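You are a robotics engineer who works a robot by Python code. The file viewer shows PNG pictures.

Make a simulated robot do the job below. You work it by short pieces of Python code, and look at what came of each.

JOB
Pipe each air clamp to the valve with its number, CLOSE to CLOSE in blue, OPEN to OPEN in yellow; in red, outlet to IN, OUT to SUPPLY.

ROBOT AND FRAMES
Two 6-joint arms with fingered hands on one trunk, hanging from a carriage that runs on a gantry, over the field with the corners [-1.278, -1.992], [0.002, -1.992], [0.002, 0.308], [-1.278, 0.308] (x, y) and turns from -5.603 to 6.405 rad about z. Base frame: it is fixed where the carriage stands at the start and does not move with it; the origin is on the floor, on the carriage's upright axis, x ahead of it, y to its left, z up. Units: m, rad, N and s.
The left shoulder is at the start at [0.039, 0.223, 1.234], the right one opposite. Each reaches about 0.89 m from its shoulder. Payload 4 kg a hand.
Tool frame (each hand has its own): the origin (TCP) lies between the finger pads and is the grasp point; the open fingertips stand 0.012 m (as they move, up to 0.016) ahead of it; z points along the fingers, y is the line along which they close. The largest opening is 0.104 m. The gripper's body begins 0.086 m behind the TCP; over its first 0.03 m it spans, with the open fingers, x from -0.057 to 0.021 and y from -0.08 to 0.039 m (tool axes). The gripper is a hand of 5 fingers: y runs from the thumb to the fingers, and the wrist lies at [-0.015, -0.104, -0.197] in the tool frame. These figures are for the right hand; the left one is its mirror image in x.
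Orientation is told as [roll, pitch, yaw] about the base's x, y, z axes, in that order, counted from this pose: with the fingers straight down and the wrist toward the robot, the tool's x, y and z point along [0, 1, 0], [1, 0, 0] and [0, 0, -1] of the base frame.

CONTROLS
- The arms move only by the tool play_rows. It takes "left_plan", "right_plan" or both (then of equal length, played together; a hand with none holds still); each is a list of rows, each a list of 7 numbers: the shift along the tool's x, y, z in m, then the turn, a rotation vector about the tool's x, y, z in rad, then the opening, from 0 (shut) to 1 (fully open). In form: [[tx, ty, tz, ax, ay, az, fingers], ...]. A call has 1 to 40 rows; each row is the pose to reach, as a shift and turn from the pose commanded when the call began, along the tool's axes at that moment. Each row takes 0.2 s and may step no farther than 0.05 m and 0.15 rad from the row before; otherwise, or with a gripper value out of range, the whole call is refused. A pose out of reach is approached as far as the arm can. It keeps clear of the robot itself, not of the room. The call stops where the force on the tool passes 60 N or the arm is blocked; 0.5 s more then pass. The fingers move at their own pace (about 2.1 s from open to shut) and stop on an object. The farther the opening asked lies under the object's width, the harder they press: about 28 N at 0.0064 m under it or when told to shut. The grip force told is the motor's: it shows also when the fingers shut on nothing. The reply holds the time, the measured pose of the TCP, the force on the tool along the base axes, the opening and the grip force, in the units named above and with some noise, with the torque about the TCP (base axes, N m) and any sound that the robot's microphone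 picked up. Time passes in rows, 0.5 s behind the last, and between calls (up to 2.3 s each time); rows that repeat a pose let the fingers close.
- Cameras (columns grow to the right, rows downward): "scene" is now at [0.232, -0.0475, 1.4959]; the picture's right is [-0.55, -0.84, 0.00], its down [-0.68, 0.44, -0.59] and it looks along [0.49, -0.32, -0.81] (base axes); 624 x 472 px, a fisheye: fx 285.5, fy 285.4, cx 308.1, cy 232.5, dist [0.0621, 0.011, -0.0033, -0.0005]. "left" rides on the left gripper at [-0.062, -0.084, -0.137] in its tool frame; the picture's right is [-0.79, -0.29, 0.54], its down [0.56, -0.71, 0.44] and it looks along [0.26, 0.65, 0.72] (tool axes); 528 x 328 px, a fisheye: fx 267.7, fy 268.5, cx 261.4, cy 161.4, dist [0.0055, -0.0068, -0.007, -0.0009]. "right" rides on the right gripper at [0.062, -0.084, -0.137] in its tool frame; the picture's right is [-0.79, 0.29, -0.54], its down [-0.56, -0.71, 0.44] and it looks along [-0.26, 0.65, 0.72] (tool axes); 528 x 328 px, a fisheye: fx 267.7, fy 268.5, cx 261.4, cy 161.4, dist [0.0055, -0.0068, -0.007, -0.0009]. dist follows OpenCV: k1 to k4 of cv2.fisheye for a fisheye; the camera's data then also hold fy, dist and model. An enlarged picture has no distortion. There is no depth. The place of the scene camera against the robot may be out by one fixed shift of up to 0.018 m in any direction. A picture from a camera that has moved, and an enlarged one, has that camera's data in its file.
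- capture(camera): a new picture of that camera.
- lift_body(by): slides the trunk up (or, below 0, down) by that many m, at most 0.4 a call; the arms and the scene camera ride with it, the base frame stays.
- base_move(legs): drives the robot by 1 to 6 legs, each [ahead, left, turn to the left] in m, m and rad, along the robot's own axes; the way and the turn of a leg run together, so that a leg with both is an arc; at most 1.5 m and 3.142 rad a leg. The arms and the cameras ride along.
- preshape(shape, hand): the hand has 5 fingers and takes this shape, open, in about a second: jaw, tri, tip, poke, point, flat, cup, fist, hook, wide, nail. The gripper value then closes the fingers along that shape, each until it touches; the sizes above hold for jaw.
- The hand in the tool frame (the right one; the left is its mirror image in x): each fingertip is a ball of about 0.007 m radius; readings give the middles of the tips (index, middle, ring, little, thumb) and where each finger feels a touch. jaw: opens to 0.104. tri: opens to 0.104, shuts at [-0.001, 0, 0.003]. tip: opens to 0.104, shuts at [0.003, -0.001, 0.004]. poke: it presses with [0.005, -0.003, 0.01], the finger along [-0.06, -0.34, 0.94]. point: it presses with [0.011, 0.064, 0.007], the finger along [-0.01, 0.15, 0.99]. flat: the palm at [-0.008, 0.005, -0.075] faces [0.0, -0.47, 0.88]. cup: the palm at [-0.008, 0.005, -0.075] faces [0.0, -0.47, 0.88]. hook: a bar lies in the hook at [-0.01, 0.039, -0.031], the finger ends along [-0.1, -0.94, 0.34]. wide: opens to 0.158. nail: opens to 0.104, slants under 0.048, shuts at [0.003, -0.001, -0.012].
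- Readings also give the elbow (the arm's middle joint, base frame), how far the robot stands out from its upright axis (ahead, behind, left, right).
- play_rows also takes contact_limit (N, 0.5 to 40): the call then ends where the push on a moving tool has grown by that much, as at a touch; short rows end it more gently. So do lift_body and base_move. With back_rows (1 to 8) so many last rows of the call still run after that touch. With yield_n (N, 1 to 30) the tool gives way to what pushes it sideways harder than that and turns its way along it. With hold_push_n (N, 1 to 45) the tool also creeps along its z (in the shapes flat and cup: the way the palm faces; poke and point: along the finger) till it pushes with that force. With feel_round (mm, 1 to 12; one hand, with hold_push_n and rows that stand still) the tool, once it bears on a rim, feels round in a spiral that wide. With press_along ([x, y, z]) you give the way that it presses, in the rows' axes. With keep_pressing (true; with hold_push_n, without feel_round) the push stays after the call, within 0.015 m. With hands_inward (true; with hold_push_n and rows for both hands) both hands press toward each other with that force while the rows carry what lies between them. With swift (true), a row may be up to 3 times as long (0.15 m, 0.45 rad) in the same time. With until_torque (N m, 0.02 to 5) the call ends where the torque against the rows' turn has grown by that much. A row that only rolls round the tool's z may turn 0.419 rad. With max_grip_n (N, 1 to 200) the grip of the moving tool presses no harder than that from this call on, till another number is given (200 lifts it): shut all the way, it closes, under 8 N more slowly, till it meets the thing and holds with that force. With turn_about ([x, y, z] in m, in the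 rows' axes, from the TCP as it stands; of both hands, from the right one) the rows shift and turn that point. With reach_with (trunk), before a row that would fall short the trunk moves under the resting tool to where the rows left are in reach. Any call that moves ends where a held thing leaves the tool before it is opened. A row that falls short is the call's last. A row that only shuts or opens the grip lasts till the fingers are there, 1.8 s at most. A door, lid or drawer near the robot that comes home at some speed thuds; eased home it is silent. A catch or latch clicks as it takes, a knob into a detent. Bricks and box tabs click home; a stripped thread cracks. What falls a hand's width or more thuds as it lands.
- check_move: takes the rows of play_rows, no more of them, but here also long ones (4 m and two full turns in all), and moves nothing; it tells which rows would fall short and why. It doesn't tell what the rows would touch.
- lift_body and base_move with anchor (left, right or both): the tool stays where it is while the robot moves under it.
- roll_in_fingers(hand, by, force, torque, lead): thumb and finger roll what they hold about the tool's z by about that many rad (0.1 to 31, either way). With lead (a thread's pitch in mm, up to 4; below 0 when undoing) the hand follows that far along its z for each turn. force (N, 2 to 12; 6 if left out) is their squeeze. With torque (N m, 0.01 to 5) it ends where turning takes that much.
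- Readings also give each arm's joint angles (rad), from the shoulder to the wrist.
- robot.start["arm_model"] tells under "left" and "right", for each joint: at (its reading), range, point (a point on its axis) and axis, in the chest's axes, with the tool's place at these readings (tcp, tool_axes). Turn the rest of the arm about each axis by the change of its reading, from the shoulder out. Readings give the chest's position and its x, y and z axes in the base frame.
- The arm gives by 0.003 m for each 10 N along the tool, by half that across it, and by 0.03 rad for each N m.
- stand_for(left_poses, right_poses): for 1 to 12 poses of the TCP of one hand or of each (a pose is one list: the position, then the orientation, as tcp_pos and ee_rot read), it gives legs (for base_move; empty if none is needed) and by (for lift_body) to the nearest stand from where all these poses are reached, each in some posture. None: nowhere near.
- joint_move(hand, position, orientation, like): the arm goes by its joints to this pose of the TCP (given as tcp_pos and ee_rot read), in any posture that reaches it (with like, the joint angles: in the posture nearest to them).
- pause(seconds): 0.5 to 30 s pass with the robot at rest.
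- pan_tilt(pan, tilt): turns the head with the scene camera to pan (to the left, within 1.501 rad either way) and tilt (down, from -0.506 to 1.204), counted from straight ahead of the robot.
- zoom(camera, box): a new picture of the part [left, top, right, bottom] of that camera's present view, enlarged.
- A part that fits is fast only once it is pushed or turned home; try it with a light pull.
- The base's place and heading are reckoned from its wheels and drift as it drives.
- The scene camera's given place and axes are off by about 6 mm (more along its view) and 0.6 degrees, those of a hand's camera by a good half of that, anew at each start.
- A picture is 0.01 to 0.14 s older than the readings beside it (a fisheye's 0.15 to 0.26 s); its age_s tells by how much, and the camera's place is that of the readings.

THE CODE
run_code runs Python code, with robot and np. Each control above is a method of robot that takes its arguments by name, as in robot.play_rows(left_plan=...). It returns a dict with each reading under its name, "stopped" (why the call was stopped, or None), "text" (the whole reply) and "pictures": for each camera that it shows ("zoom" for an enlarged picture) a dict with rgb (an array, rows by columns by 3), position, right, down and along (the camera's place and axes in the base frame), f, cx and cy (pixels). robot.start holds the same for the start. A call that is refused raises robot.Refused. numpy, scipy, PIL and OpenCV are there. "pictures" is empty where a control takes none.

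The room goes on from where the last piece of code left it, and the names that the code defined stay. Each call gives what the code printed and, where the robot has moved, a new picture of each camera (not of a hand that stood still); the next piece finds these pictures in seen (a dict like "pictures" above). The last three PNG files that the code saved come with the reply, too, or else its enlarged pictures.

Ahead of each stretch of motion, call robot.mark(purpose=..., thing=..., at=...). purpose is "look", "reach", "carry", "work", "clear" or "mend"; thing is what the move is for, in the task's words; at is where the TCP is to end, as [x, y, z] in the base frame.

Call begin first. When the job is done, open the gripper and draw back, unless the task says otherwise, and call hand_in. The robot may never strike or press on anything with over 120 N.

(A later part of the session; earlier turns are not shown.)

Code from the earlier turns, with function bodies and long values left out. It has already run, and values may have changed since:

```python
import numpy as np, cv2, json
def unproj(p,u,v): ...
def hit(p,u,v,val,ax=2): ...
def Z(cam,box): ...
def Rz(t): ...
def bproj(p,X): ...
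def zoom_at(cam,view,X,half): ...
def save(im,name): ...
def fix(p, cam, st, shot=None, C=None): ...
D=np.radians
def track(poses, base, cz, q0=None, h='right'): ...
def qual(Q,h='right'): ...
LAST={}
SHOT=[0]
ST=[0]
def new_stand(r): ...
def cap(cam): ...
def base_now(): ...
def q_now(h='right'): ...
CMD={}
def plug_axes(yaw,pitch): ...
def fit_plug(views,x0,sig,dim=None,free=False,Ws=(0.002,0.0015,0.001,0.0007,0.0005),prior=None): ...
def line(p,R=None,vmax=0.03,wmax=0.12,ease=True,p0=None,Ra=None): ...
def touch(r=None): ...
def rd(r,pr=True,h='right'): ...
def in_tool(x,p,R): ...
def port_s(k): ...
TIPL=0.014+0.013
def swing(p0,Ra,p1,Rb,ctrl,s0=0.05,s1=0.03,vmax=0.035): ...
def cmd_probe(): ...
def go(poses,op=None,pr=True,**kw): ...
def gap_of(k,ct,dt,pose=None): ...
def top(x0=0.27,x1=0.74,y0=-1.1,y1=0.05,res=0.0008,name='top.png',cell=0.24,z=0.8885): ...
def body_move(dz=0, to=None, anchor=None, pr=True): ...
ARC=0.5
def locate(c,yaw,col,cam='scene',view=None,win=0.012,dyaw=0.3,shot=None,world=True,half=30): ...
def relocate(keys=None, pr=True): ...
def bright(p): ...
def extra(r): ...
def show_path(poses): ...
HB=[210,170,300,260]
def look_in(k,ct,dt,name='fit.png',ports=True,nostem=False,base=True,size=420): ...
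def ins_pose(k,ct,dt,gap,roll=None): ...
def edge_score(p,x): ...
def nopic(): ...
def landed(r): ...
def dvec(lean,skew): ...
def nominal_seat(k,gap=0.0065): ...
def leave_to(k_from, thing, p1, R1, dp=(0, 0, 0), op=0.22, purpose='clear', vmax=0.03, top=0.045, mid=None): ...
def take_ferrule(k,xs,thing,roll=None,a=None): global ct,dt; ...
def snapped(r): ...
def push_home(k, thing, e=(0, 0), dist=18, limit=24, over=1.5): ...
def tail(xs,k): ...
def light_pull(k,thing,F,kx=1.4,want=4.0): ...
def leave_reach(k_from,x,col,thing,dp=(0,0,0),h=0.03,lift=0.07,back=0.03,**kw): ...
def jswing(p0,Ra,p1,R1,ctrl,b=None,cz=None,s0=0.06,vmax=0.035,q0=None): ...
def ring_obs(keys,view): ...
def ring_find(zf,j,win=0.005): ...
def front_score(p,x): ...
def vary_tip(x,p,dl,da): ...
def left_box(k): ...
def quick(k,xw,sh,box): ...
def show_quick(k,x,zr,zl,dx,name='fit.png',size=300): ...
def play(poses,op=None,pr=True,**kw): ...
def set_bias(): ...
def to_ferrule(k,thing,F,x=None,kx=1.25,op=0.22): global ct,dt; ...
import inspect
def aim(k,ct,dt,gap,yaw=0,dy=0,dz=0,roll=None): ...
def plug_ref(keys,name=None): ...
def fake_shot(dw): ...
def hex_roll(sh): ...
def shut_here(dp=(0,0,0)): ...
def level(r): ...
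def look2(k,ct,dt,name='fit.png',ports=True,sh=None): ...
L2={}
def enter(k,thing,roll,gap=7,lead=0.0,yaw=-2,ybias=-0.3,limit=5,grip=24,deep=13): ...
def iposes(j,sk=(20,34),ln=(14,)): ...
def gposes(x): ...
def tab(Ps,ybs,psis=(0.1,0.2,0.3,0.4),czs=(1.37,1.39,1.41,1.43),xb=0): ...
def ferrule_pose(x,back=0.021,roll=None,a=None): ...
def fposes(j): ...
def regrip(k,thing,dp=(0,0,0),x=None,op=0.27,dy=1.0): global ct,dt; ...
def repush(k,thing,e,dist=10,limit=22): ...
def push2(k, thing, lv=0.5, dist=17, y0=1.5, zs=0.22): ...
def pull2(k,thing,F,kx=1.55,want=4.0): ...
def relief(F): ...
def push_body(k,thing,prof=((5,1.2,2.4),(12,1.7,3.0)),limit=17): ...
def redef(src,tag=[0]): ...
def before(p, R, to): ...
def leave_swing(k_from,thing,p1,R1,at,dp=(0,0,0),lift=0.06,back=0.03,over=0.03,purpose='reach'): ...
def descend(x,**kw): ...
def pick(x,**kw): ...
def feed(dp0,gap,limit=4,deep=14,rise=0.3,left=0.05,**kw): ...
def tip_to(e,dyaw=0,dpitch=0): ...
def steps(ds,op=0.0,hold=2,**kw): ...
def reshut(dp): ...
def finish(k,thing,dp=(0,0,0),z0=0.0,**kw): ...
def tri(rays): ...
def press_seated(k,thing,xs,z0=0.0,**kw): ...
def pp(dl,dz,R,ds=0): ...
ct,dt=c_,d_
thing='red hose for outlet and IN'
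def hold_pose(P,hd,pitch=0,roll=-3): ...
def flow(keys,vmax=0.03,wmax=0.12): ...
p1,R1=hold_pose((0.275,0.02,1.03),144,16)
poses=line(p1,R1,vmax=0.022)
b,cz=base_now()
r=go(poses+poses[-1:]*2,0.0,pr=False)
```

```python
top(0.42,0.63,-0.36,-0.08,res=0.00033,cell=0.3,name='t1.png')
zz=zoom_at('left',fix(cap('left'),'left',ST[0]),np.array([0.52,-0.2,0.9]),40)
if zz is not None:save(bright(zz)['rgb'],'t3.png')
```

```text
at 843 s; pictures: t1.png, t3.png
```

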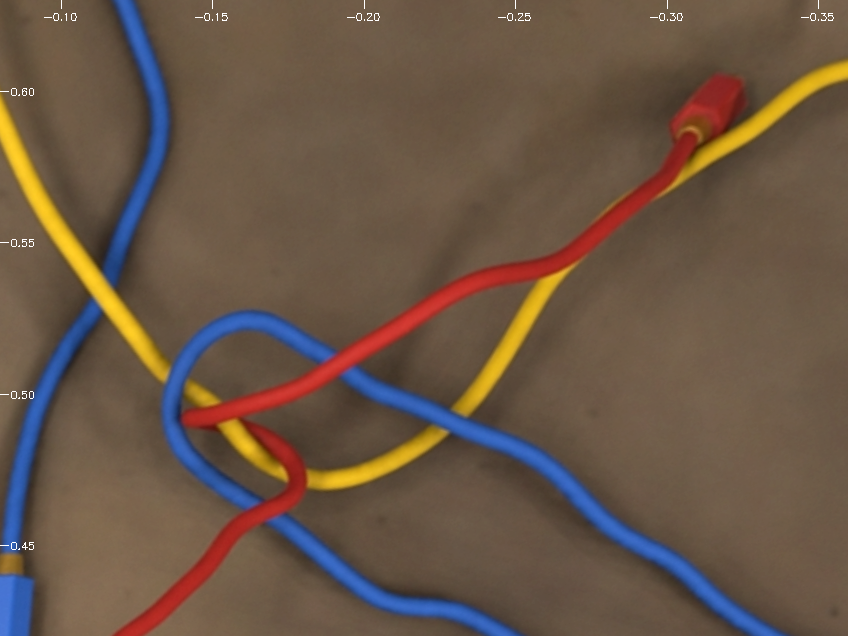

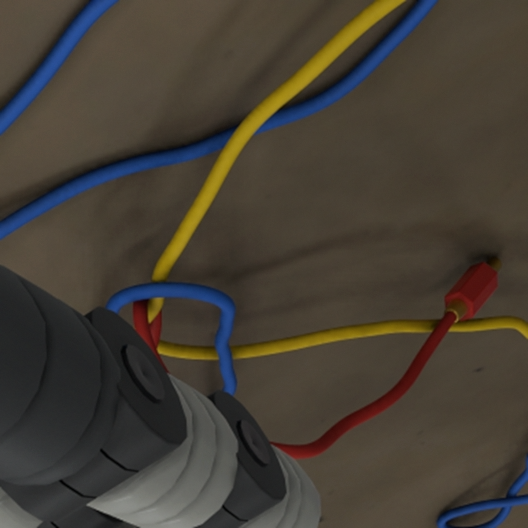

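```python
b,cz=base_now()
print([[round(float(qual(track([hold_pose((0.34,-0.28,1.03),hd,pt_)],b,cz))[0]),2) for pt_ in(8,14,20)] for hd in(210,220,230,240)])
p1,R1=hold_pose((0.34,-0.28,1.03),222,12);poses=flow([(CMD['p']*0.5+p1*0.5+[-0.01,0,0.01],None),(p1,R1)],vmax=0.035,wmax=0.13);q=qual(track(poses,b,cz,q_now()));print(len(poses),q)
robot.mark(purpose='carry',thing=thing,at=ins_pose('AIR',ct,dt,-0.007)[0].tolist())
assert q[0]>0.08
r=go(poses,0.0,pr=False);print('t',r['time'],r['stopped'] or '','F',r['right_ft_force'],'grip',r['right_grip_force']);touch()
body_move(to=(0.0,-0.36,0.28));touch();sh,v=relocate()
top(0.29,0.74,-0.85,0.0,res=0.001)
```

```text
[[0.64, 0.54, 0.35], [0.58, 0.39, 0.22], [0.44, 0.26, 0.1], [0.31, 0.15, 0.0]]
13 (np.float64(0.21), 0.18)
t 845.8  F [-0.4, 0.4, 0.0] grip 12.5
   tips [[0.0073, 0.0103, -0.0124], [-0.0097, -0.0018, -0.0584], [-0.0007, -0.0135, -0.0127]] touch [[0.0055, 0.0065, -0.0123], None, None, None, [0.0013, -0.0084, -0.012]]
t 848.7 stop None | tcp [ 0.337  -0.7605  1.0166] F [1.1, 1.1, -2.0] w 0.0078 g 27.7 q [-0.35  0.99  1.78  1.41 -1.6  -1.36] cz 1.5193
    right_touch: [[0.0053, 0.0059, -0.0121], -, -, -, [-0.0031, -0.0059, -0.0141]]
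   base [-0.0028 -0.3557  0.271 ]
   aim-meas [0.  1.9 0.5] [  7.7  -3.9 -12.5]
   tips [[0.0073, 0.0103, -0.0124], [-0.0097, -0.0018, -0.0584], [-0.0042, -0.0098, -0.0146]] touch [[0.0053, 0.0059, -0.0121], None, None, None, [-0.0031, -0.0059, -0.0141]]
stand 9 ports ['v1C', 'v2C', 'v1O', 'IN', 'AIR'] drift mm [-0.2 -1.8  1.4] was [ 0.7 -2.1  1. ] rms px 0.12
at 849 s; pictures: scene, right, left, top.png
```

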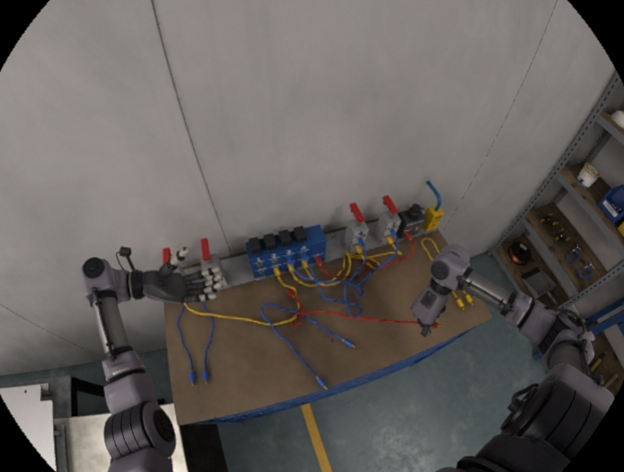

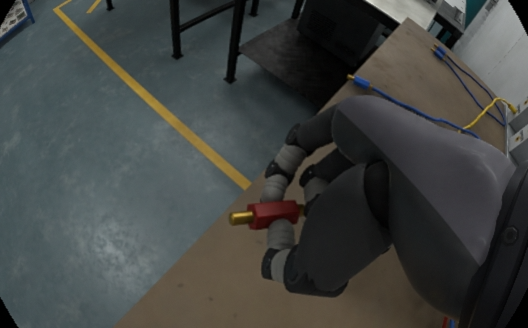

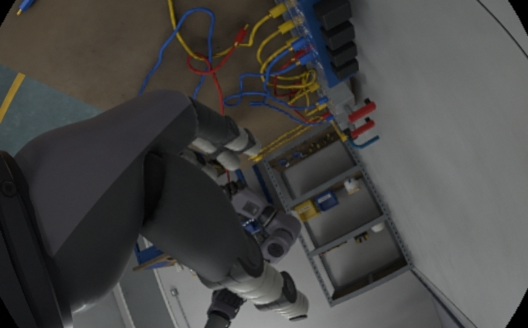

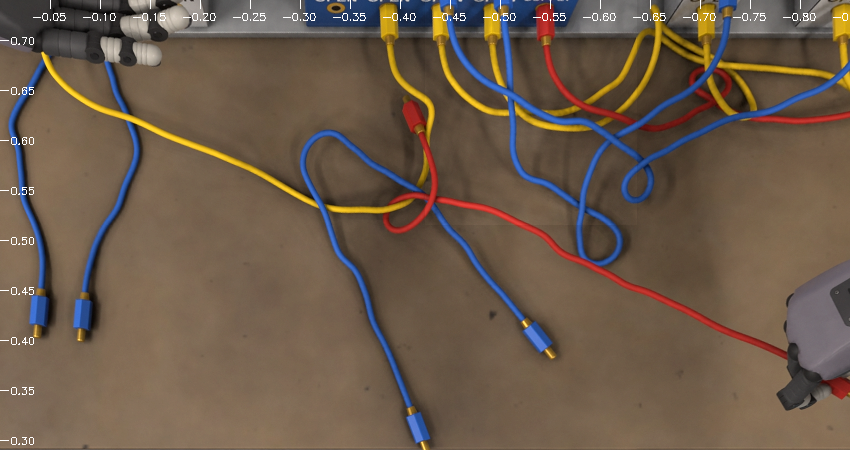

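```python
top(0.47,0.68,-0.52,-0.28,res=0.00033,cell=0.3,name='t1.png')
zz=zoom_at('left',fix(cap('left'),'left',ST[0]),np.array([0.56,-0.40,0.9]),42)
if zz is not None:save(bright(zz)['rgb'],'t3.png')
xb,z=locate(np.array([0.315,-0.417]),D(200),'b',win=0.012)
c_,d_=look_in('AIR',ct,dvec(12,36),ports=False,base=False,size=300)
```

```text
plug scene [ 0.3125 -0.4189  0.8883] yaw 201.1 pitch -0.4 inl 0.98 score 1.38
held [ 1.4  0.3 -9.1] tip [ 23.2 -14.6  -3.3] lean 12.4 skew 34.4 | tip rel port [-390.9  260.1  106.2] yaw,pitch [-128.1   11.1] [(0.84, 0.86, 11.1), (0.84, 0.86, 11.3), (0.84, 0.88, 11.2)]
at 849 s; pictures: t1.png, t3.png, fit.png
```

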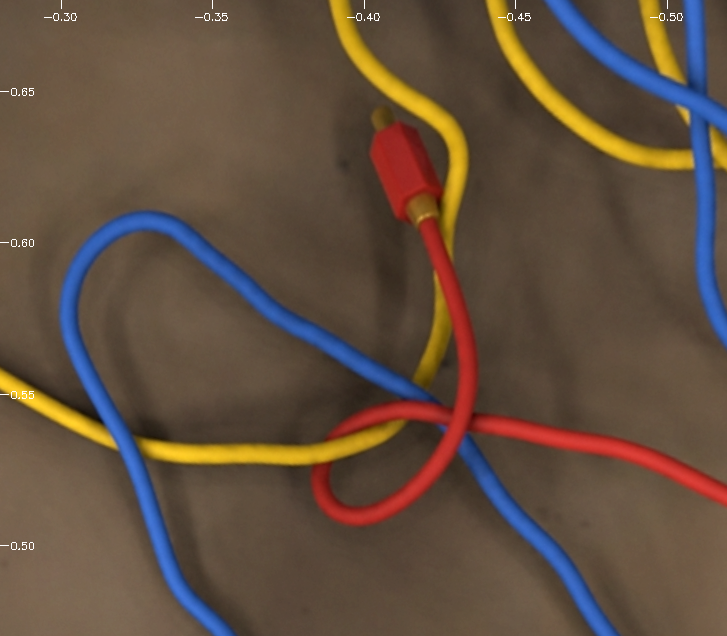

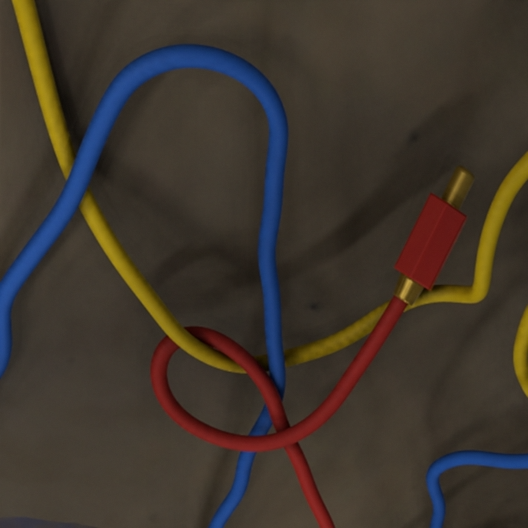

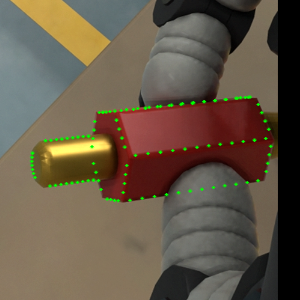

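```python
b,cz=base_now()
for z_ in(1.06,1.10):print([[round(float(qual(track([hold_pose((0.41,-0.775,z_),hd,pt_)],b,cz))[0]),2) for pt_ in(4,10,16)] for hd in(222,230,238)])
nopic()
```

```text
[[0.36, 0.2, 0.07], [0.26, 0.12, -9.0], [0.16, 0.04, -9.0]]
[[0.43, 0.24, 0.07], [0.31, 0.14, -9.0], [0.2, 0.05, -9.0]]
at 849 s; pictures: n.png
```

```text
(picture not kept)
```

```python
p1,R1=hold_pose((0.40,-0.775,1.09),232,7);r=go(line(p1,R1,vmax=0.022),0.0,pr=False);print('t',r['time'],r['stopped'] or '','F',r['right_ft_force'],'grip',r['right_grip_force']);touch()
def drive(to,**kw):
    b0=np.array(LAST['robot x, y, heading']);to=np.array(to,float);dth=to[2]-b0[2];d=Rz(-(b0[2]+dth*ARC))@np.r_[to[:2]-b0[:2],0]
    r=rd(robot.base_move(legs=[[float(d[0]),float(d[1]),float(dth)]],**kw),True);new_stand(r);b1=np.array(r['robot x, y, heading']);print('   base',b1)
    CMD['R']=Rz(b1[2]-b0[2])@CMD['R'];CMD['p']=cmd_probe();return r
r=drive((0.0,-0.54,0.27),contact_limit=5);touch();sh,v=relocate()
top(0.29,0.74,-0.95,-0.2,res=0.0009)
```

```text
t 851.1  F [0.4, 2.2, -1.0] grip 28.4
   tips [[0.0073, 0.0103, -0.0124], [-0.0097, -0.0018, -0.0584], [-0.0031, -0.011, -0.0154]] touch [[0.0058, 0.0064, -0.0113], None, None, None, [-0.0001, -0.0071, -0.0138]]
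t 854.9 stop stopped in leg 1: the force on the tool changed by as much as was asked; the commanded pose now lies on the row's line, as far along as the tool got | tcp [ 0.4021 -0.8595  1.0776] F [1.2, 2.9, -0.8] w 0.008 g 27.9 q [-0.16  1.05  1.73  1.48 -1.76 -1.53] cz 1.5202
    right_touch: [[0.0043, 0.0074, -0.0123], -, -, -, [0.0002, -0.0071, -0.0133]]
   base [-0.0021 -0.4447  0.277 ]
   tips [[0.0073, 0.0103, -0.0124], [-0.0097, -0.0018, -0.0584], [-0.0013, -0.0116, -0.014]] touch [[0.0043, 0.0074, -0.0123], None, None, None, [0.0002, -0.0071, -0.0133]]
stand 10 ports ['v2C', 'v1C', 'v1O', 'IN', 'AIR'] drift mm [-0.4 -1.6  0.8] was [-0.1 -1.8  1.4] rms px 0.07
at 855 s; pictures: scene, right, left, top.png
```

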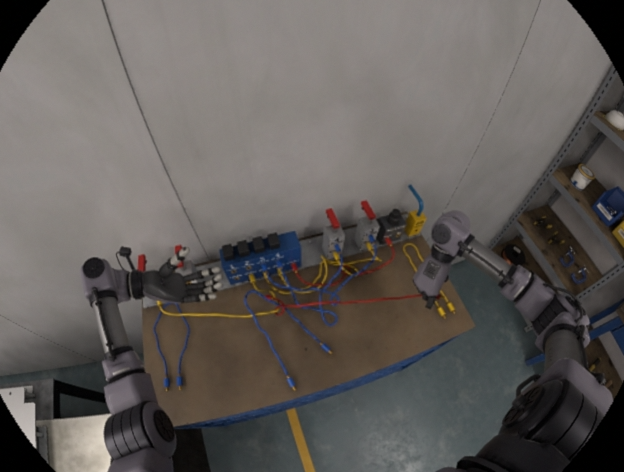

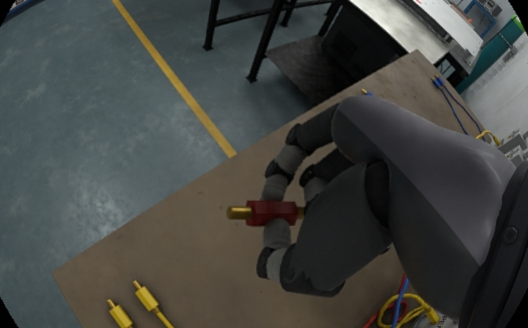

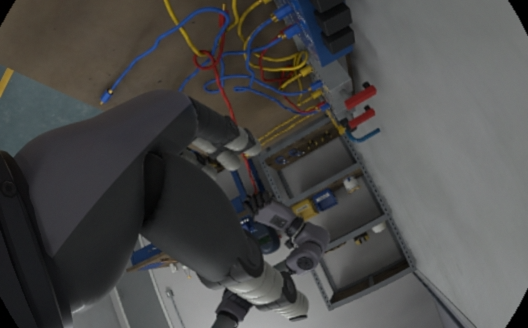

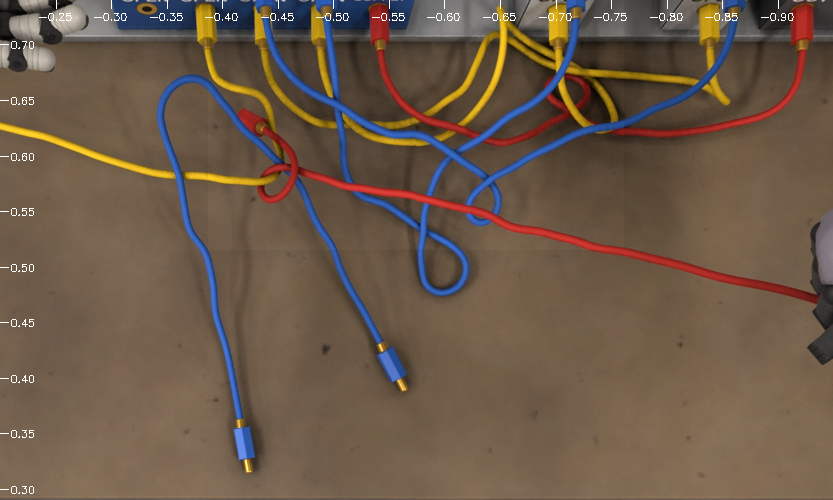

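```python
vs=fix(cap('scene'),'scene',ST[0]);save(bright(zoom_at('scene',vs,np.array([0.59,-0.44,0.89]),22))['rgb'],'t1.png')
vl=fix(cap('left'),'left',ST[0]);im=Z('left',[180,0,260,80]);save(bright(im)['rgb'],'t3.png')
```

```text
at 855 s; pictures: t1.png, t3.png
```

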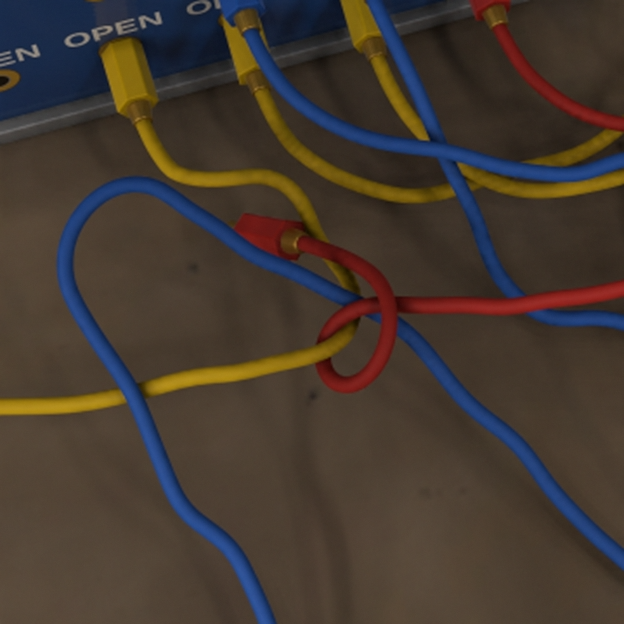

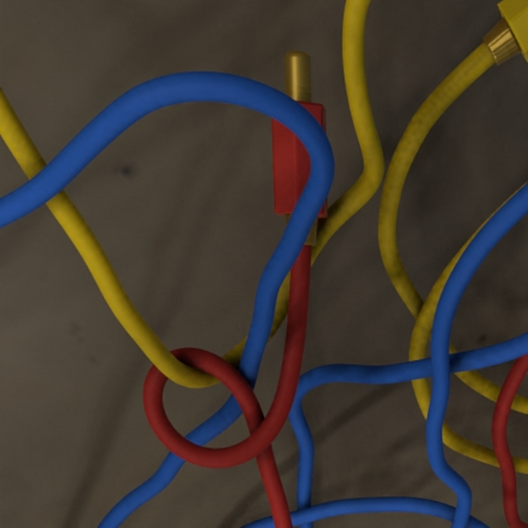

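```python
r=drive((0.0,-0.66,0.27),contact_limit=7);touch();sh,v=relocate()
top(0.29,0.74,-1.08,-0.2,res=0.001)
```

```text
t 858.1 stop stopped in leg 1: the force on the tool changed by as much as was asked; the commanded pose now lies on the row's line, as far along as the tool got | tcp [ 0.4024 -0.9043  1.0778] F [0.1, 2.3, -0.5] w 0.0089 g 27.7 q [-0.15  1.04  1.73  1.48 -1.77 -1.52] cz 1.5195
    right_touch: [[0.005, 0.0075, -0.0117], -, -, -, [0.0016, -0.0071, -0.0128]]
    heard: thud
   base [-0.0008 -0.493   0.274 ]
   tips [[0.0073, 0.0103, -0.0124], [-0.0097, -0.0018, -0.0584], [0.0, -0.0128, -0.0139]] touch [[0.005, 0.0075, -0.0117], None, None, None, [0.0016, -0.0071, -0.0128]]
stand 11 ports ['v2C', 'v1O', 'IN', 'AIR'] drift mm [-0.2 -1.7  1.3] was [-0.4 -1.6  0.8] rms px 0.18
at 858 s; pictures: scene, right, left, top.png
```

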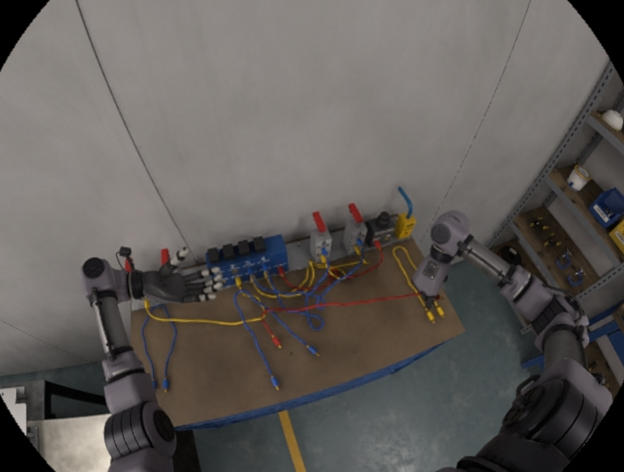

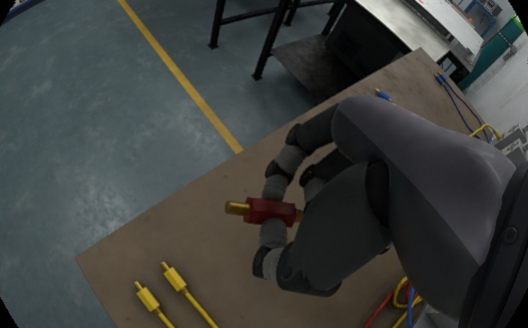

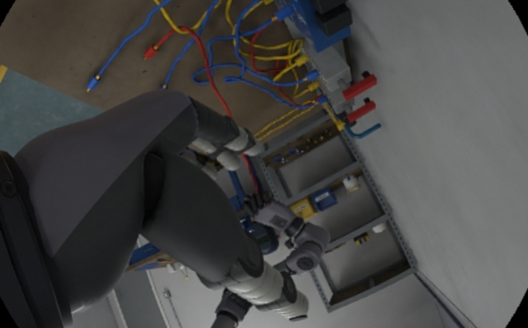

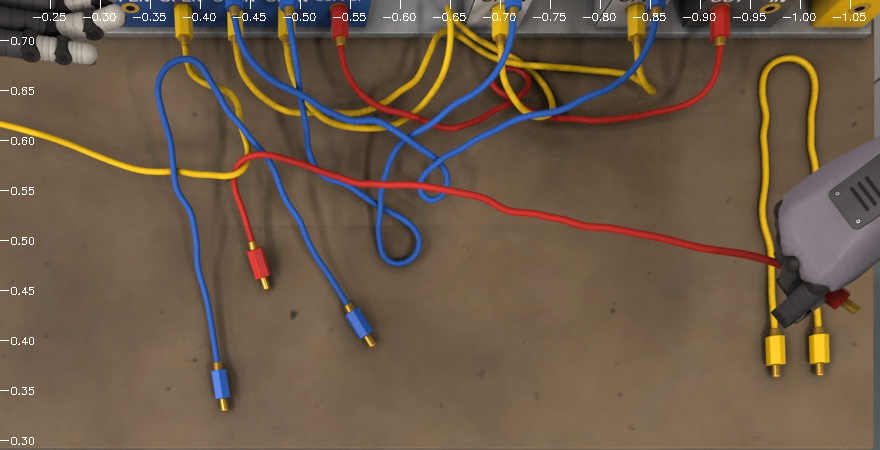

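```python
p1,R1=hold_pose((0.40,-0.925,1.0),230,2);b,cz=base_now();poses=line(p1,R1,vmax=0.022);print(qual(track(poses,b,cz,q_now())))
r=go(poses,0.0,pr=False);print('t',r['time'],r['stopped'] or '','F',r['right_ft_force'],'grip',r['right_grip_force'])
r=drive((0.0,-0.66,0.27),contact_limit=7);touch();sh,v=relocate()
top(0.29,0.74,-1.08,-0.2,res=0.001)
```

```text
(np.float64(0.25), 0.07)
t 859.8  F [0.7, 3.0, -0.7] grip 28.2
t 863.9 stop None | tcp [ 0.3982 -1.0942  0.986 ] F [0.0, -0.7, -0.9] w 0.0093 g 12.4 q [-0.1   0.86  1.45  1.3  -1.69 -1.8 ] cz 1.5198
    right_touch: [[0.0047, 0.0052, -0.0125], -, -, -, [0.0008, -0.009, -0.0132]]
   base [-0.0035 -0.6559  0.273 ]
   tips [[0.0068, 0.0089, -0.0132], [-0.0097, -0.0018, -0.0584], [0.0, -0.0142, -0.0129]] touch [[0.0047, 0.0052, -0.0125], None, None, None, [0.0008, -0.009, -0.0132]]
stand 12 ports ['IN', 'AIR', 'c1O'] drift mm [ 0.4 -1.6  0.7] was [-0.  -1.7  1.3] rms px 0.14
at 864 s; pictures: scene, right, left, top.png
```

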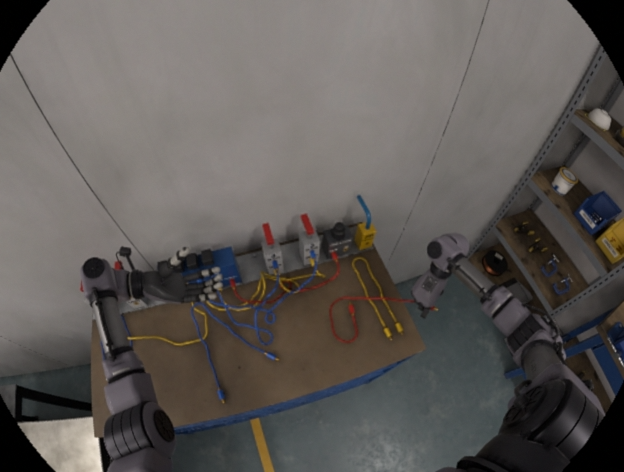

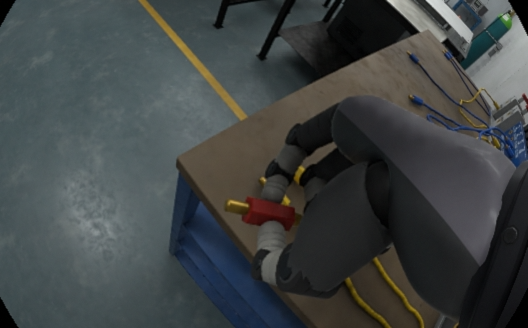

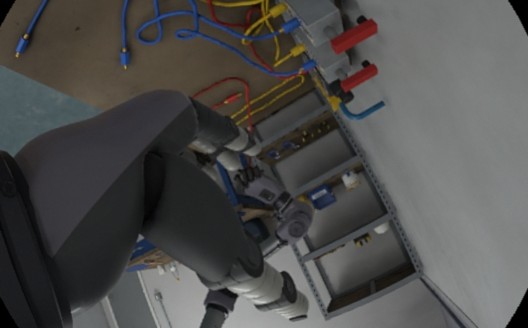

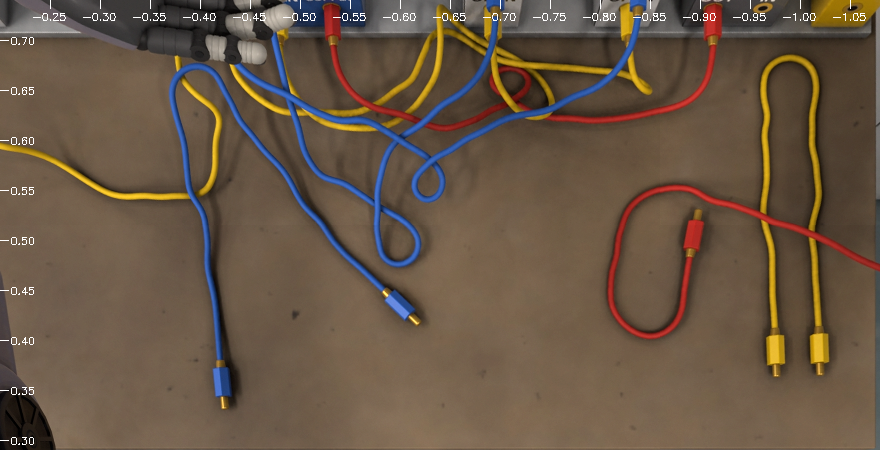

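```python
vs=fix(cap('scene'),'scene',ST[0]);zs_=fix(zoom_at('scene',vs,np.array([0.74,-0.98,1.02]),34),'scene',ST[0]);save(bright(zs_)['rgb'],'t1.png')
vl=fix(cap('left'),'left',ST[0]);zl_=fix(zoom_at('left',vl,np.array([0.74,-0.98,1.02]),36),'left',ST[0]);save(bright(zl_)['rgb'],'t3.png')
c_,d_=look_in('AIR',ct,dvec(8,22),ports=False,base=False,size=300)
ybs=np.arange(-0.76,-0.59,0.04);print(ybs)
for n_ in('AIR','IN'):print(n_);tab(iposes(n_,sk=(20,30),ln=(11,16))+[fposes(n_)],ybs,psis=(0.2,0.273,0.33),czs=(1.38,1.40,1.42))
```

```text
held [ 4.  -1.  -8.7] tip [29.6 -8.7 -4.5] lean 8.9 skew 16.7 | tip rel port [-334.2  -75.4   73.2] yaw,pitch [-137.3    4. ] [(0.79, 0.78, 4.0), (0.79, 0.78, 4.1), (0.79, 0.78, 4.0)]
[-0.76 -0.72 -0.68 -0.64 -0.6 ]
AIR
0.20  4 3 . . . |  . . . . . |  . . . . .
0.27  3 4 4 5 . |  5 5 4 . . |  2 . . . .
0.33  3 3 4 5 5 |  4 4 5 6 . |  5 6 5 . .
IN
0.20  . 3 4 4 . |  . . . . . |  . . . . .
0.27  3 3 3 4 4 |  4 4 5 5 5 |  . . 2 . .
0.33  2 2 3 3 4 |  3 4 4 4 5 |  5 5 5 6 5
at 864 s; pictures: t1.png, t3.png, fit.png
```

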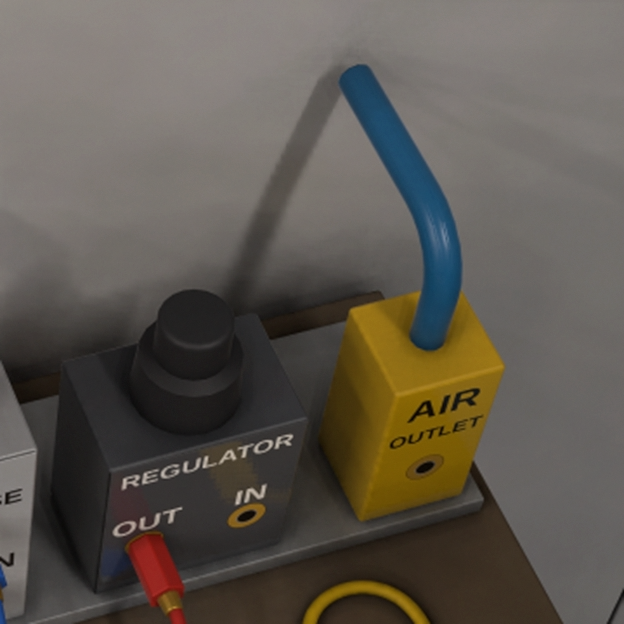

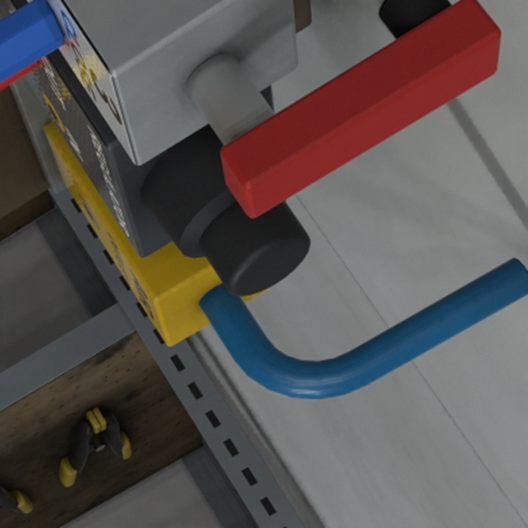

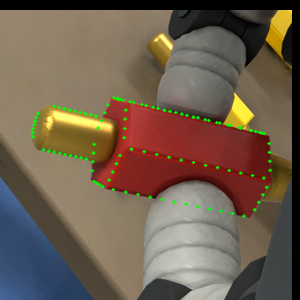

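```python
ya=port_s('AIR')[0][1];yk=(port_s('IN')[0][1]+port_s('OUT')[0][1])/2
print('pipe front edge',[np.round(hit(zl_,u,v,ya,1)[[0,2]],3).tolist() for u,v in((200,305),(232,357),(268,388),(320,399),(370,383),(520,295))])
print('pipe back edge',[np.round(hit(zl_,u,v,ya,1)[[0,2]],3).tolist() for u,v in((228,287),(285,355))])
print('box top front',np.round(hit(zl_,170,345,ya-0.025,1),3))
print('knob top',np.round(tri([unproj(zl_,272,262),unproj(zs_,195,318)])[0],3),[np.round(hit(zl_,u,v,yk,1)[[0,2]],3).tolist() for u,v in((232,292),(309,238),(143,195),(180,250))])
for j in('AIR','IN'):
  for ln,sk in((9,17),(14,24),(18,24)):
    pe,Re=ins_pose(j,ct,dvec(ln,sk),-0.010);print(j,ln,sk,'cam',np.round(pe+Re@[0.062,-0.084,-0.137],3),'body',np.round([pe+Re@[0.021,y,-0.086] for y in(-0.08,-0.03,0.039)],3).tolist())
  pe,Re=fposes(j)[2];print(j,'ferrule cam',np.round(pe+Re@[0.062,-0.084,-0.137]-[0.006,0,0],3))
nopic()
```

```text
pipe front edge [[0.728, 0.993], [0.728, 1.021], [0.733, 1.041], [0.747, 1.056], [0.767, 1.061], [0.83, 1.06]]
pipe back edge [[0.742, 0.993], [0.746, 1.032]]
box top front [ 0.712 -1.061  0.991]
knob top [ 0.742 -0.925  1.04 ] [[0.726, 1.042], [0.757, 1.04], [0.719, 0.991], [0.719, 1.018]]
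AIR 9 17 cam [ 0.75  -0.998  1.07 ] body [[0.719, -0.981, 1.015], [0.705, -1.028, 1.005], [0.685, -1.092, 0.991]]
AIR 14 24 cam [ 0.744 -1.008  1.075] body [[0.72, -0.986, 1.018], [0.7, -1.031, 1.006], [0.673, -1.092, 0.989]]
AIR 18 24 cam [ 0.734 -1.009  1.078] body [[0.714, -0.987, 1.02], [0.695, -1.031, 1.006], [0.668, -1.092, 0.987]]
AIR ferrule cam [ 0.714 -0.996  1.081]
IN 9 17 cam [ 0.75  -0.912  1.07 ] body [[0.719, -0.895, 1.015], [0.705, -0.942, 1.005], [0.685, -1.006, 0.991]]
IN 14 24 cam [ 0.744 -0.922  1.075] body [[0.72, -0.9, 1.018], [0.7, -0.945, 1.006], [0.673, -1.006, 0.989]]
IN 18 24 cam [ 0.734 -0.923  1.078] body [[0.714, -0.901, 1.02], [0.695, -0.945, 1.006], [0.668, -1.006, 0.987]]
IN ferrule cam [ 0.714 -0.91   1.081]
at 864 s; pictures: n.png
```

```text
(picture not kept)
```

```python
k='AIR';thing='red hose to the air outlet';RI=D(-3);PIT=D(3);ct=np.array([0.005,-0.002,-0.011]);dt=dvec(10,21)
pre,Rp=ins_pose(k,ct,dt,0.045);dz=-0.13;p1=pre-[0,0,dz];p0=CMD['p'].copy();b,cz=base_now();C=[]
for poses in(jswing(p0,CMD['R'].copy(),p1,Rp,[p0*0.6+p1*0.4+[0,0.02,0]],s0=0.0),swing(p0,CMD['R'].copy(),p1,Rp,[p0*0.6+p1*0.4+[0,0.02,0]],0.0,0.0,0.035)):
    if poses is not None:q=qual(track(poses,b,cz,q_now()));C.append((q,poses));print(len(poses),q)
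q,poses=max(C,key=lambda a:a[0][0]);show_path(poses);assert q[0]>0.08 and len(poses)<=40
robot.mark(purpose='carry',thing=thing,at=ins_pose(k,ct,dt,-0.007)[0].tolist())
r=go(poses,0.0,pr=False);print('t',r['time'],r['stopped'] or '','F',r['right_ft_force'],'grip',r['right_grip_force'],extra(r))
body_move(dz=dz);touch()
ct,dt=look2(k,ct,dt);set_bias()
```

```text
33 (np.float64(0.31), 0.13)
32 (np.float64(0.3), 0.21)
[[0.404, -1.092, 0.988], [0.437, -1.079, 0.996], [0.462, -1.07, 1.002], [0.485, -1.063, 1.007], [0.509, -1.057, 1.012], [0.534, -1.051, 1.018], [0.563, -1.046, 1.025], [0.597, -1.041, 1.033], [0.637, -1.036, 1.042]]
t 870.9  F [0.1, -0.1, 0.5] grip 12.5 []
t 873.1 stop None | tcp [ 0.6369 -1.0359  0.9128] F [-0.9, 0.5, 0.3] w 0.0092 g 12.4 q [ 0.49  0.31  1.03 -0.28 -1.64  2.1 ] cz 1.3902
    right_touch: [[0.0045, 0.0059, -0.0115], -, -, -, [0.0008, -0.0078, -0.0126]]
   aim-meas [-0.5  1.7 -1.8] [13.7  0.4 -5.8]
   tips [[0.0072, 0.0098, -0.0126], [-0.0097, -0.0018, -0.0584], [-0.0008, -0.0135, -0.0146]] touch [[0.0045, 0.0059, -0.0115], None, None, None, [0.0008, -0.0078, -0.0126]]
pnp [] shift mm [0. 0. 0.] rms None
held [  5.   -2.5 -11.1] lean 16.0 skew 20.8 low by 1.8 | tip rel port [-46.3   2.6  -2.9] reading [-45.2   0.6  -1.8] yaw,pitch [ 0.3 -3. ] | scores right 0.78 left 0.77 ring 0.14 [-8. 11.] dl 3.5 dx 0.5
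   aim minus true, mm [ 0.7 -0.8 -0.6]
at 874 s; pictures: scene, right, left, fit.png
```

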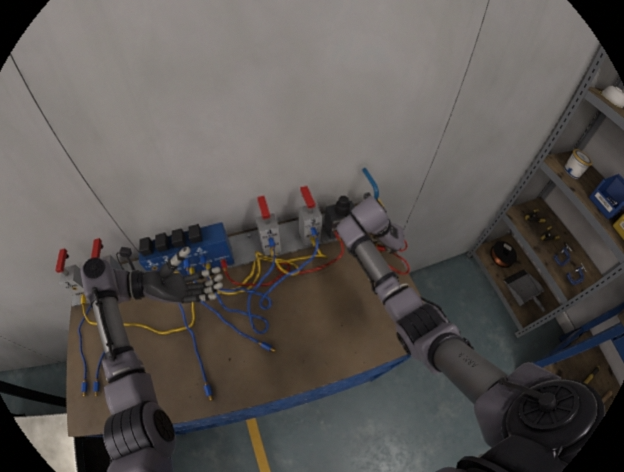

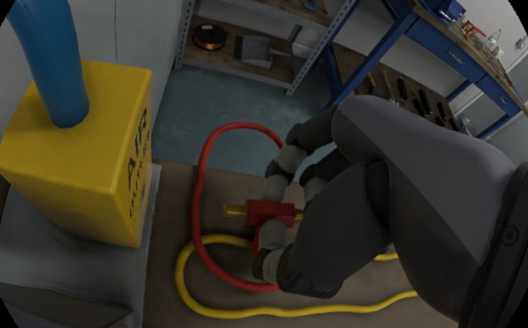

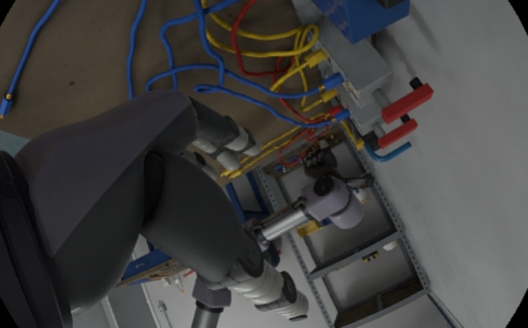

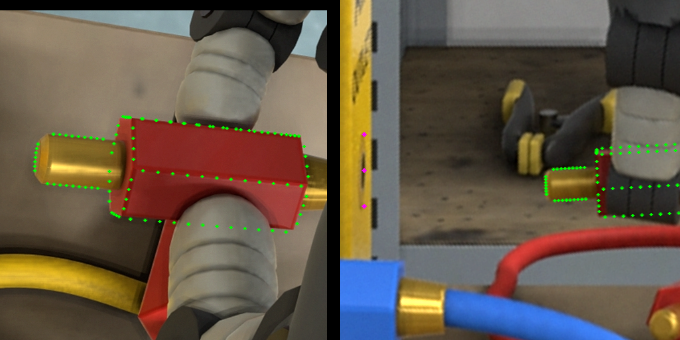

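```python
vs=fix(cap('scene'),'scene',ST[0]);save(bright(zoom_at('scene',vs,np.array([0.60,-1.06,0.89]),55))['rgb'],'t1.png')
vl=fix(cap('left'),'left',ST[0]);zl_=fix(zoom_at('left',vl,np.array([0.62,-1.06,0.90]),36),'left',ST[0]);save(bright(zl_)['rgb'],'t3.png')
zr_=fix(Z('right',[150,100,380,328]),'right',ST[0]);save(bright(zr_)['rgb'],'t2.png')
```

```text
at 874 s; pictures: t1.png, t3.png, t2.png
```

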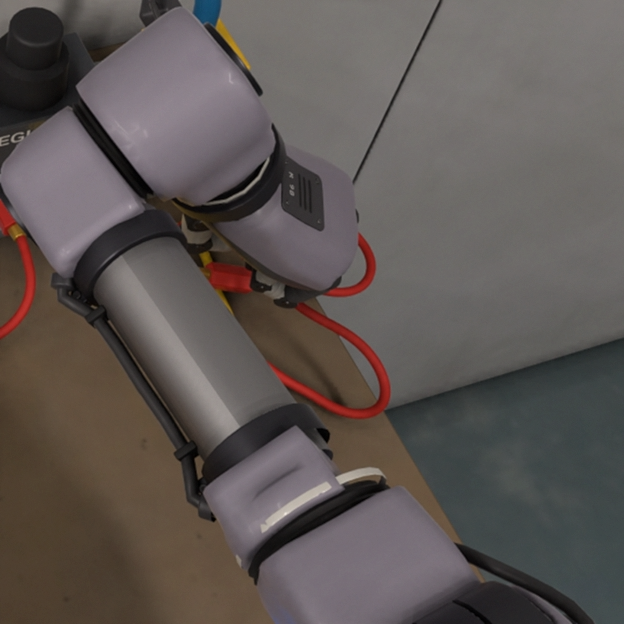

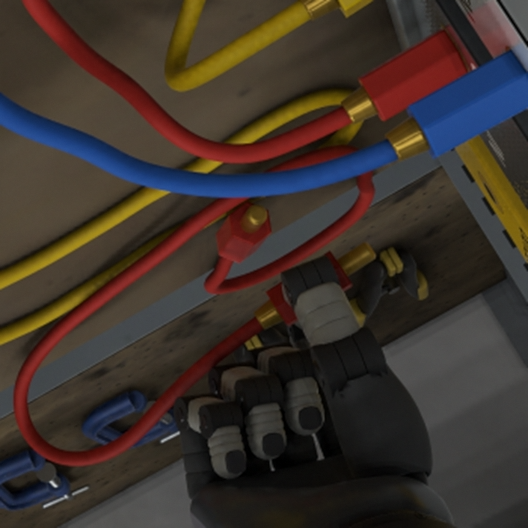

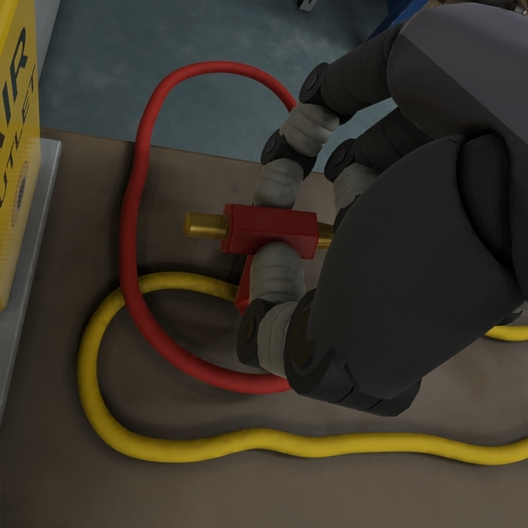

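```python
k='IN';thing='red hose to regulator IN';RI=D(-6);PIT=D(2)
pre,Rp=ins_pose(k,ct,dt,0.036);p0=CMD['p'].copy();poses=flow([(p0*0.5+pre*0.5+[-0.003,0,0.018],None),(pre,Rp)],vmax=0.02)
robot.mark(purpose='carry',thing=thing,at=ins_pose(k,ct,dt,-0.007)[0].tolist())
r=go(poses,0.0,pr=False);print('t',r['time'],r['stopped'] or '','F',r['right_ft_force'],'grip',r['right_grip_force'],extra(r));touch()
ct,dt=look2(k,ct,dt);set_bias()
```

```text
t 875.5  F [-0.4, -0.5, -0.2] grip 13.0 []
   tips [[0.0072, 0.0098, -0.0126], [-0.0097, -0.0018, -0.0584], [-0.0008, -0.0135, -0.0146]] touch [[0.0047, 0.0055, -0.0118], None, None, None, [0.0001, -0.0075, -0.0132]]
pnp ['IN'] shift mm [-0.5  0.  -0.1] rms 0.03
held [  3.6  -1.6 -10.3] lean 22.4 skew 19.9 low by 2.8 | tip rel port [-37.7  -0.3  -3.1] reading [-38.6  -1.4  -4. ] yaw,pitch [-0.4 -4.4] | scores right 0.72 left 0.65 ring -0.03 [-15. -15.] dl 0.7 dx -0.5
   aim minus true, mm [ 1.  -1.1 -1.4]
at 876 s; pictures: scene, right, fit.png
```

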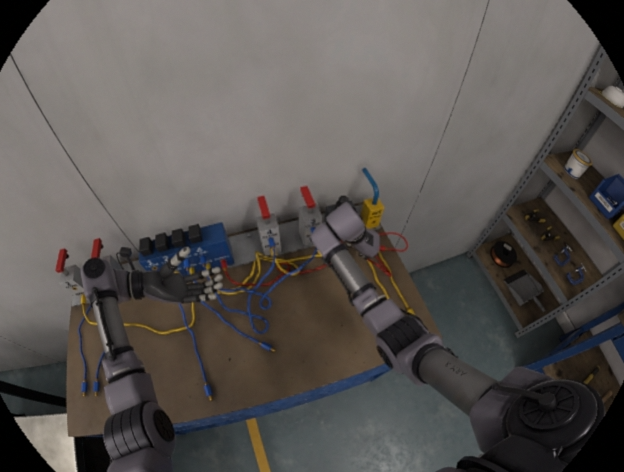

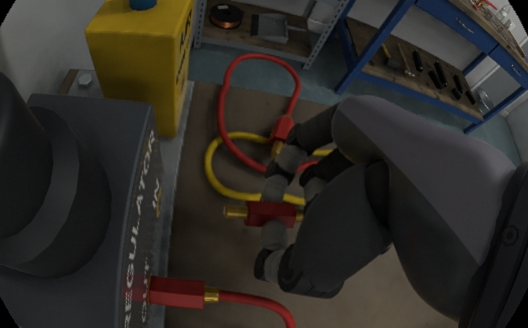

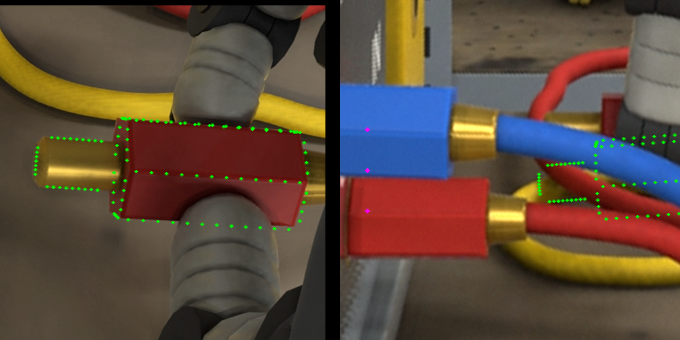

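```python
def rect_left(j,half=0.03,cx=-0.015,size=420,corr=0,marks=()):
    st=ST[0];X,yw=port_s(j);vl=fix(cap('left'),'left',st);n=np.linalg.norm(X-vl['position']);zl=fix(zoom_at('left',vl,X+[cx,0,0],int(max(14,half*1.25/n*268))),'left',st);zl['position']=zl['position']+corr
    g=np.linspace(half,-half,size);Pg=X+np.stack(np.broadcast_arrays(g[None,:]+cx,0*g[None,:],g[:,None]),-1);uv=bproj(zl,Pg.reshape(-1,3)).reshape(size,size,2).astype(np.float32)
    im=cv2.remap(zl['rgb'],uv[...,0],uv[...,1],cv2.INTER_CUBIC);im=np.clip(im*(200/np.percentile(im,97)),0,255).astype(np.uint8)
    for Q in [X+[0,0,a*0.009] for a in(-1,0,1)]+list(marks):
        d=Q-zl['position'];Q=zl['position']+d*(X[1]-zl['position'][1])/d[1]-X;cv2.circle(im,(int((size/2-(Q[0]-cx)/half*size/2)*4),int((size/2-Q[2]/half*size/2)*4)),7,(255,0,255),-1,cv2.LINE_AA,2)
    return im
save(np.hstack([rect_left('OUT',marks=[port_s('OUT')[0]+[-0.0365,0,0]]),rect_left('AIR')]),'a.png');print('px/mm',420/60)
```

```text
px/mm 7.0
at 876 s; pictures: a.png
```

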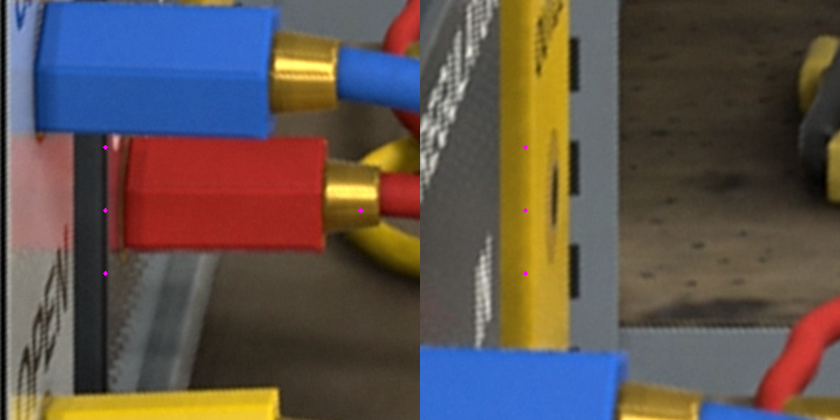

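```python
LC=[None]
redef(inspect.getsource(look2).replace("zl['position']=zl['position']+L2['corr']","L2['corr']=L2['corr'] if LC[0] is None else LC[0];zl['position']=zl['position']+L2['corr']"))
LC[0]=np.array([0.003,0,-0.0023])
ct,dt=look2(k,np.array([0.005,-0.002,-0.012]),dvec(14,21));set_bias()
```

```text
pnp ['IN'] shift mm [-0.5 -0.  -0.1] rms 0.03
held [ 2.7  0.3 -6.9] lean 17.1 skew 22.4 low by 6.4 | tip rel port [-38.   -0.6  -4.3] reading [-38.9  -1.6  -5.2] yaw,pitch [1.5 1.1] | scores right 0.78 left 0.71 ring -0.03 [-15. -15.] dl -1.3 dx 0.5
   aim minus true, mm [ 1.  -1.  -1.4]
at 876 s; pictures: scene, fit.png
```

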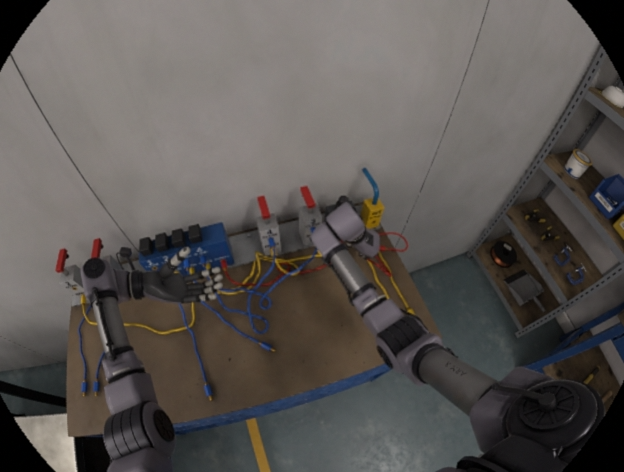

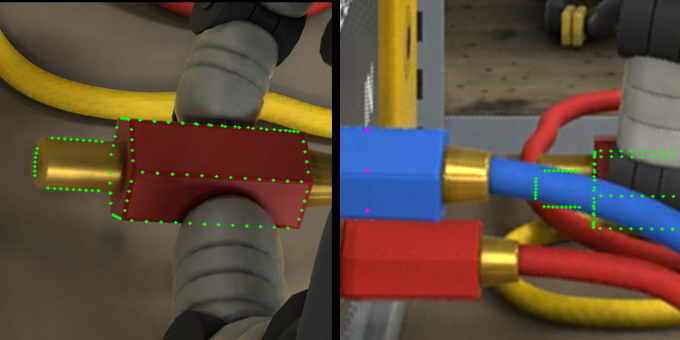

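```python
sh=SHOT[0];zr=fix(Z('right',HB),'right',ST[0],sh);x=vary_tip(L2['x'],zr,0.004,0);x=fit_plug([zr],x,np.r_[.003,.003,.00003,.1,.001,.3],Ws=(0.0015,0.001,0.0005))[0]
ct,dt=in_tool(x,CMD['p'],CMD['R']);print(np.round(ct*1000,1),gap_of(k,ct,dt,(CMD['p'],CMD['R'])),np.degrees(x[3:5]),edge_score(zr,x));imA=bright(zr)['rgb']
robot.mark(purpose='work',thing=thing,at=ins_pose(k,ct,dt,-0.006)[0].tolist())
p1,R1=tip_to((-8,-0.2,-0.2),dyaw=-3);r=go(line(p1,R1,vmax=0.016),0.0,pr=False);print('t',r['time'],r['right_ft_force'])
zr2=fix(Z('right',HB),'right',ST[0],sh);d=R1@dt;x2=fit_plug([zr2],np.r_[p1+R1@ct,np.arctan2(d[1],d[0]),np.arcsin(d[2]),x[5]],np.r_[.002,.003,.00003,.12,.001,.1],Ws=(0.002,0.001,0.0005))[0]
X,yw=port_s(k);print('tip',np.round((x2[:3]+TIPL*plug_axes(x2[3],x2[4])[0]-X)*1000,1),np.degrees(x2[3]-yw),edge_score(zr2,x2))
imB=bright(zr2)['rgb'];f=lambda a:cv2.resize(a,(360,360),interpolation=cv2.INTER_AREA)
save(np.hstack([f(imA),f(imB),rect_left('IN',size=360,corr=LC[0])]),'a.png')
```

```text
[  4.   -1.8 -10.2] [-37.2   0.4  -0.5] [1.1867 1.1124] 0.810860387271756
t 876.9 [-0.7, -0.3, -0.2]
tip [-8.7 -0.6 -0.2] -1.5876092671643265 0.6476318262609227
at 878 s; pictures: scene, right, a.png
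```

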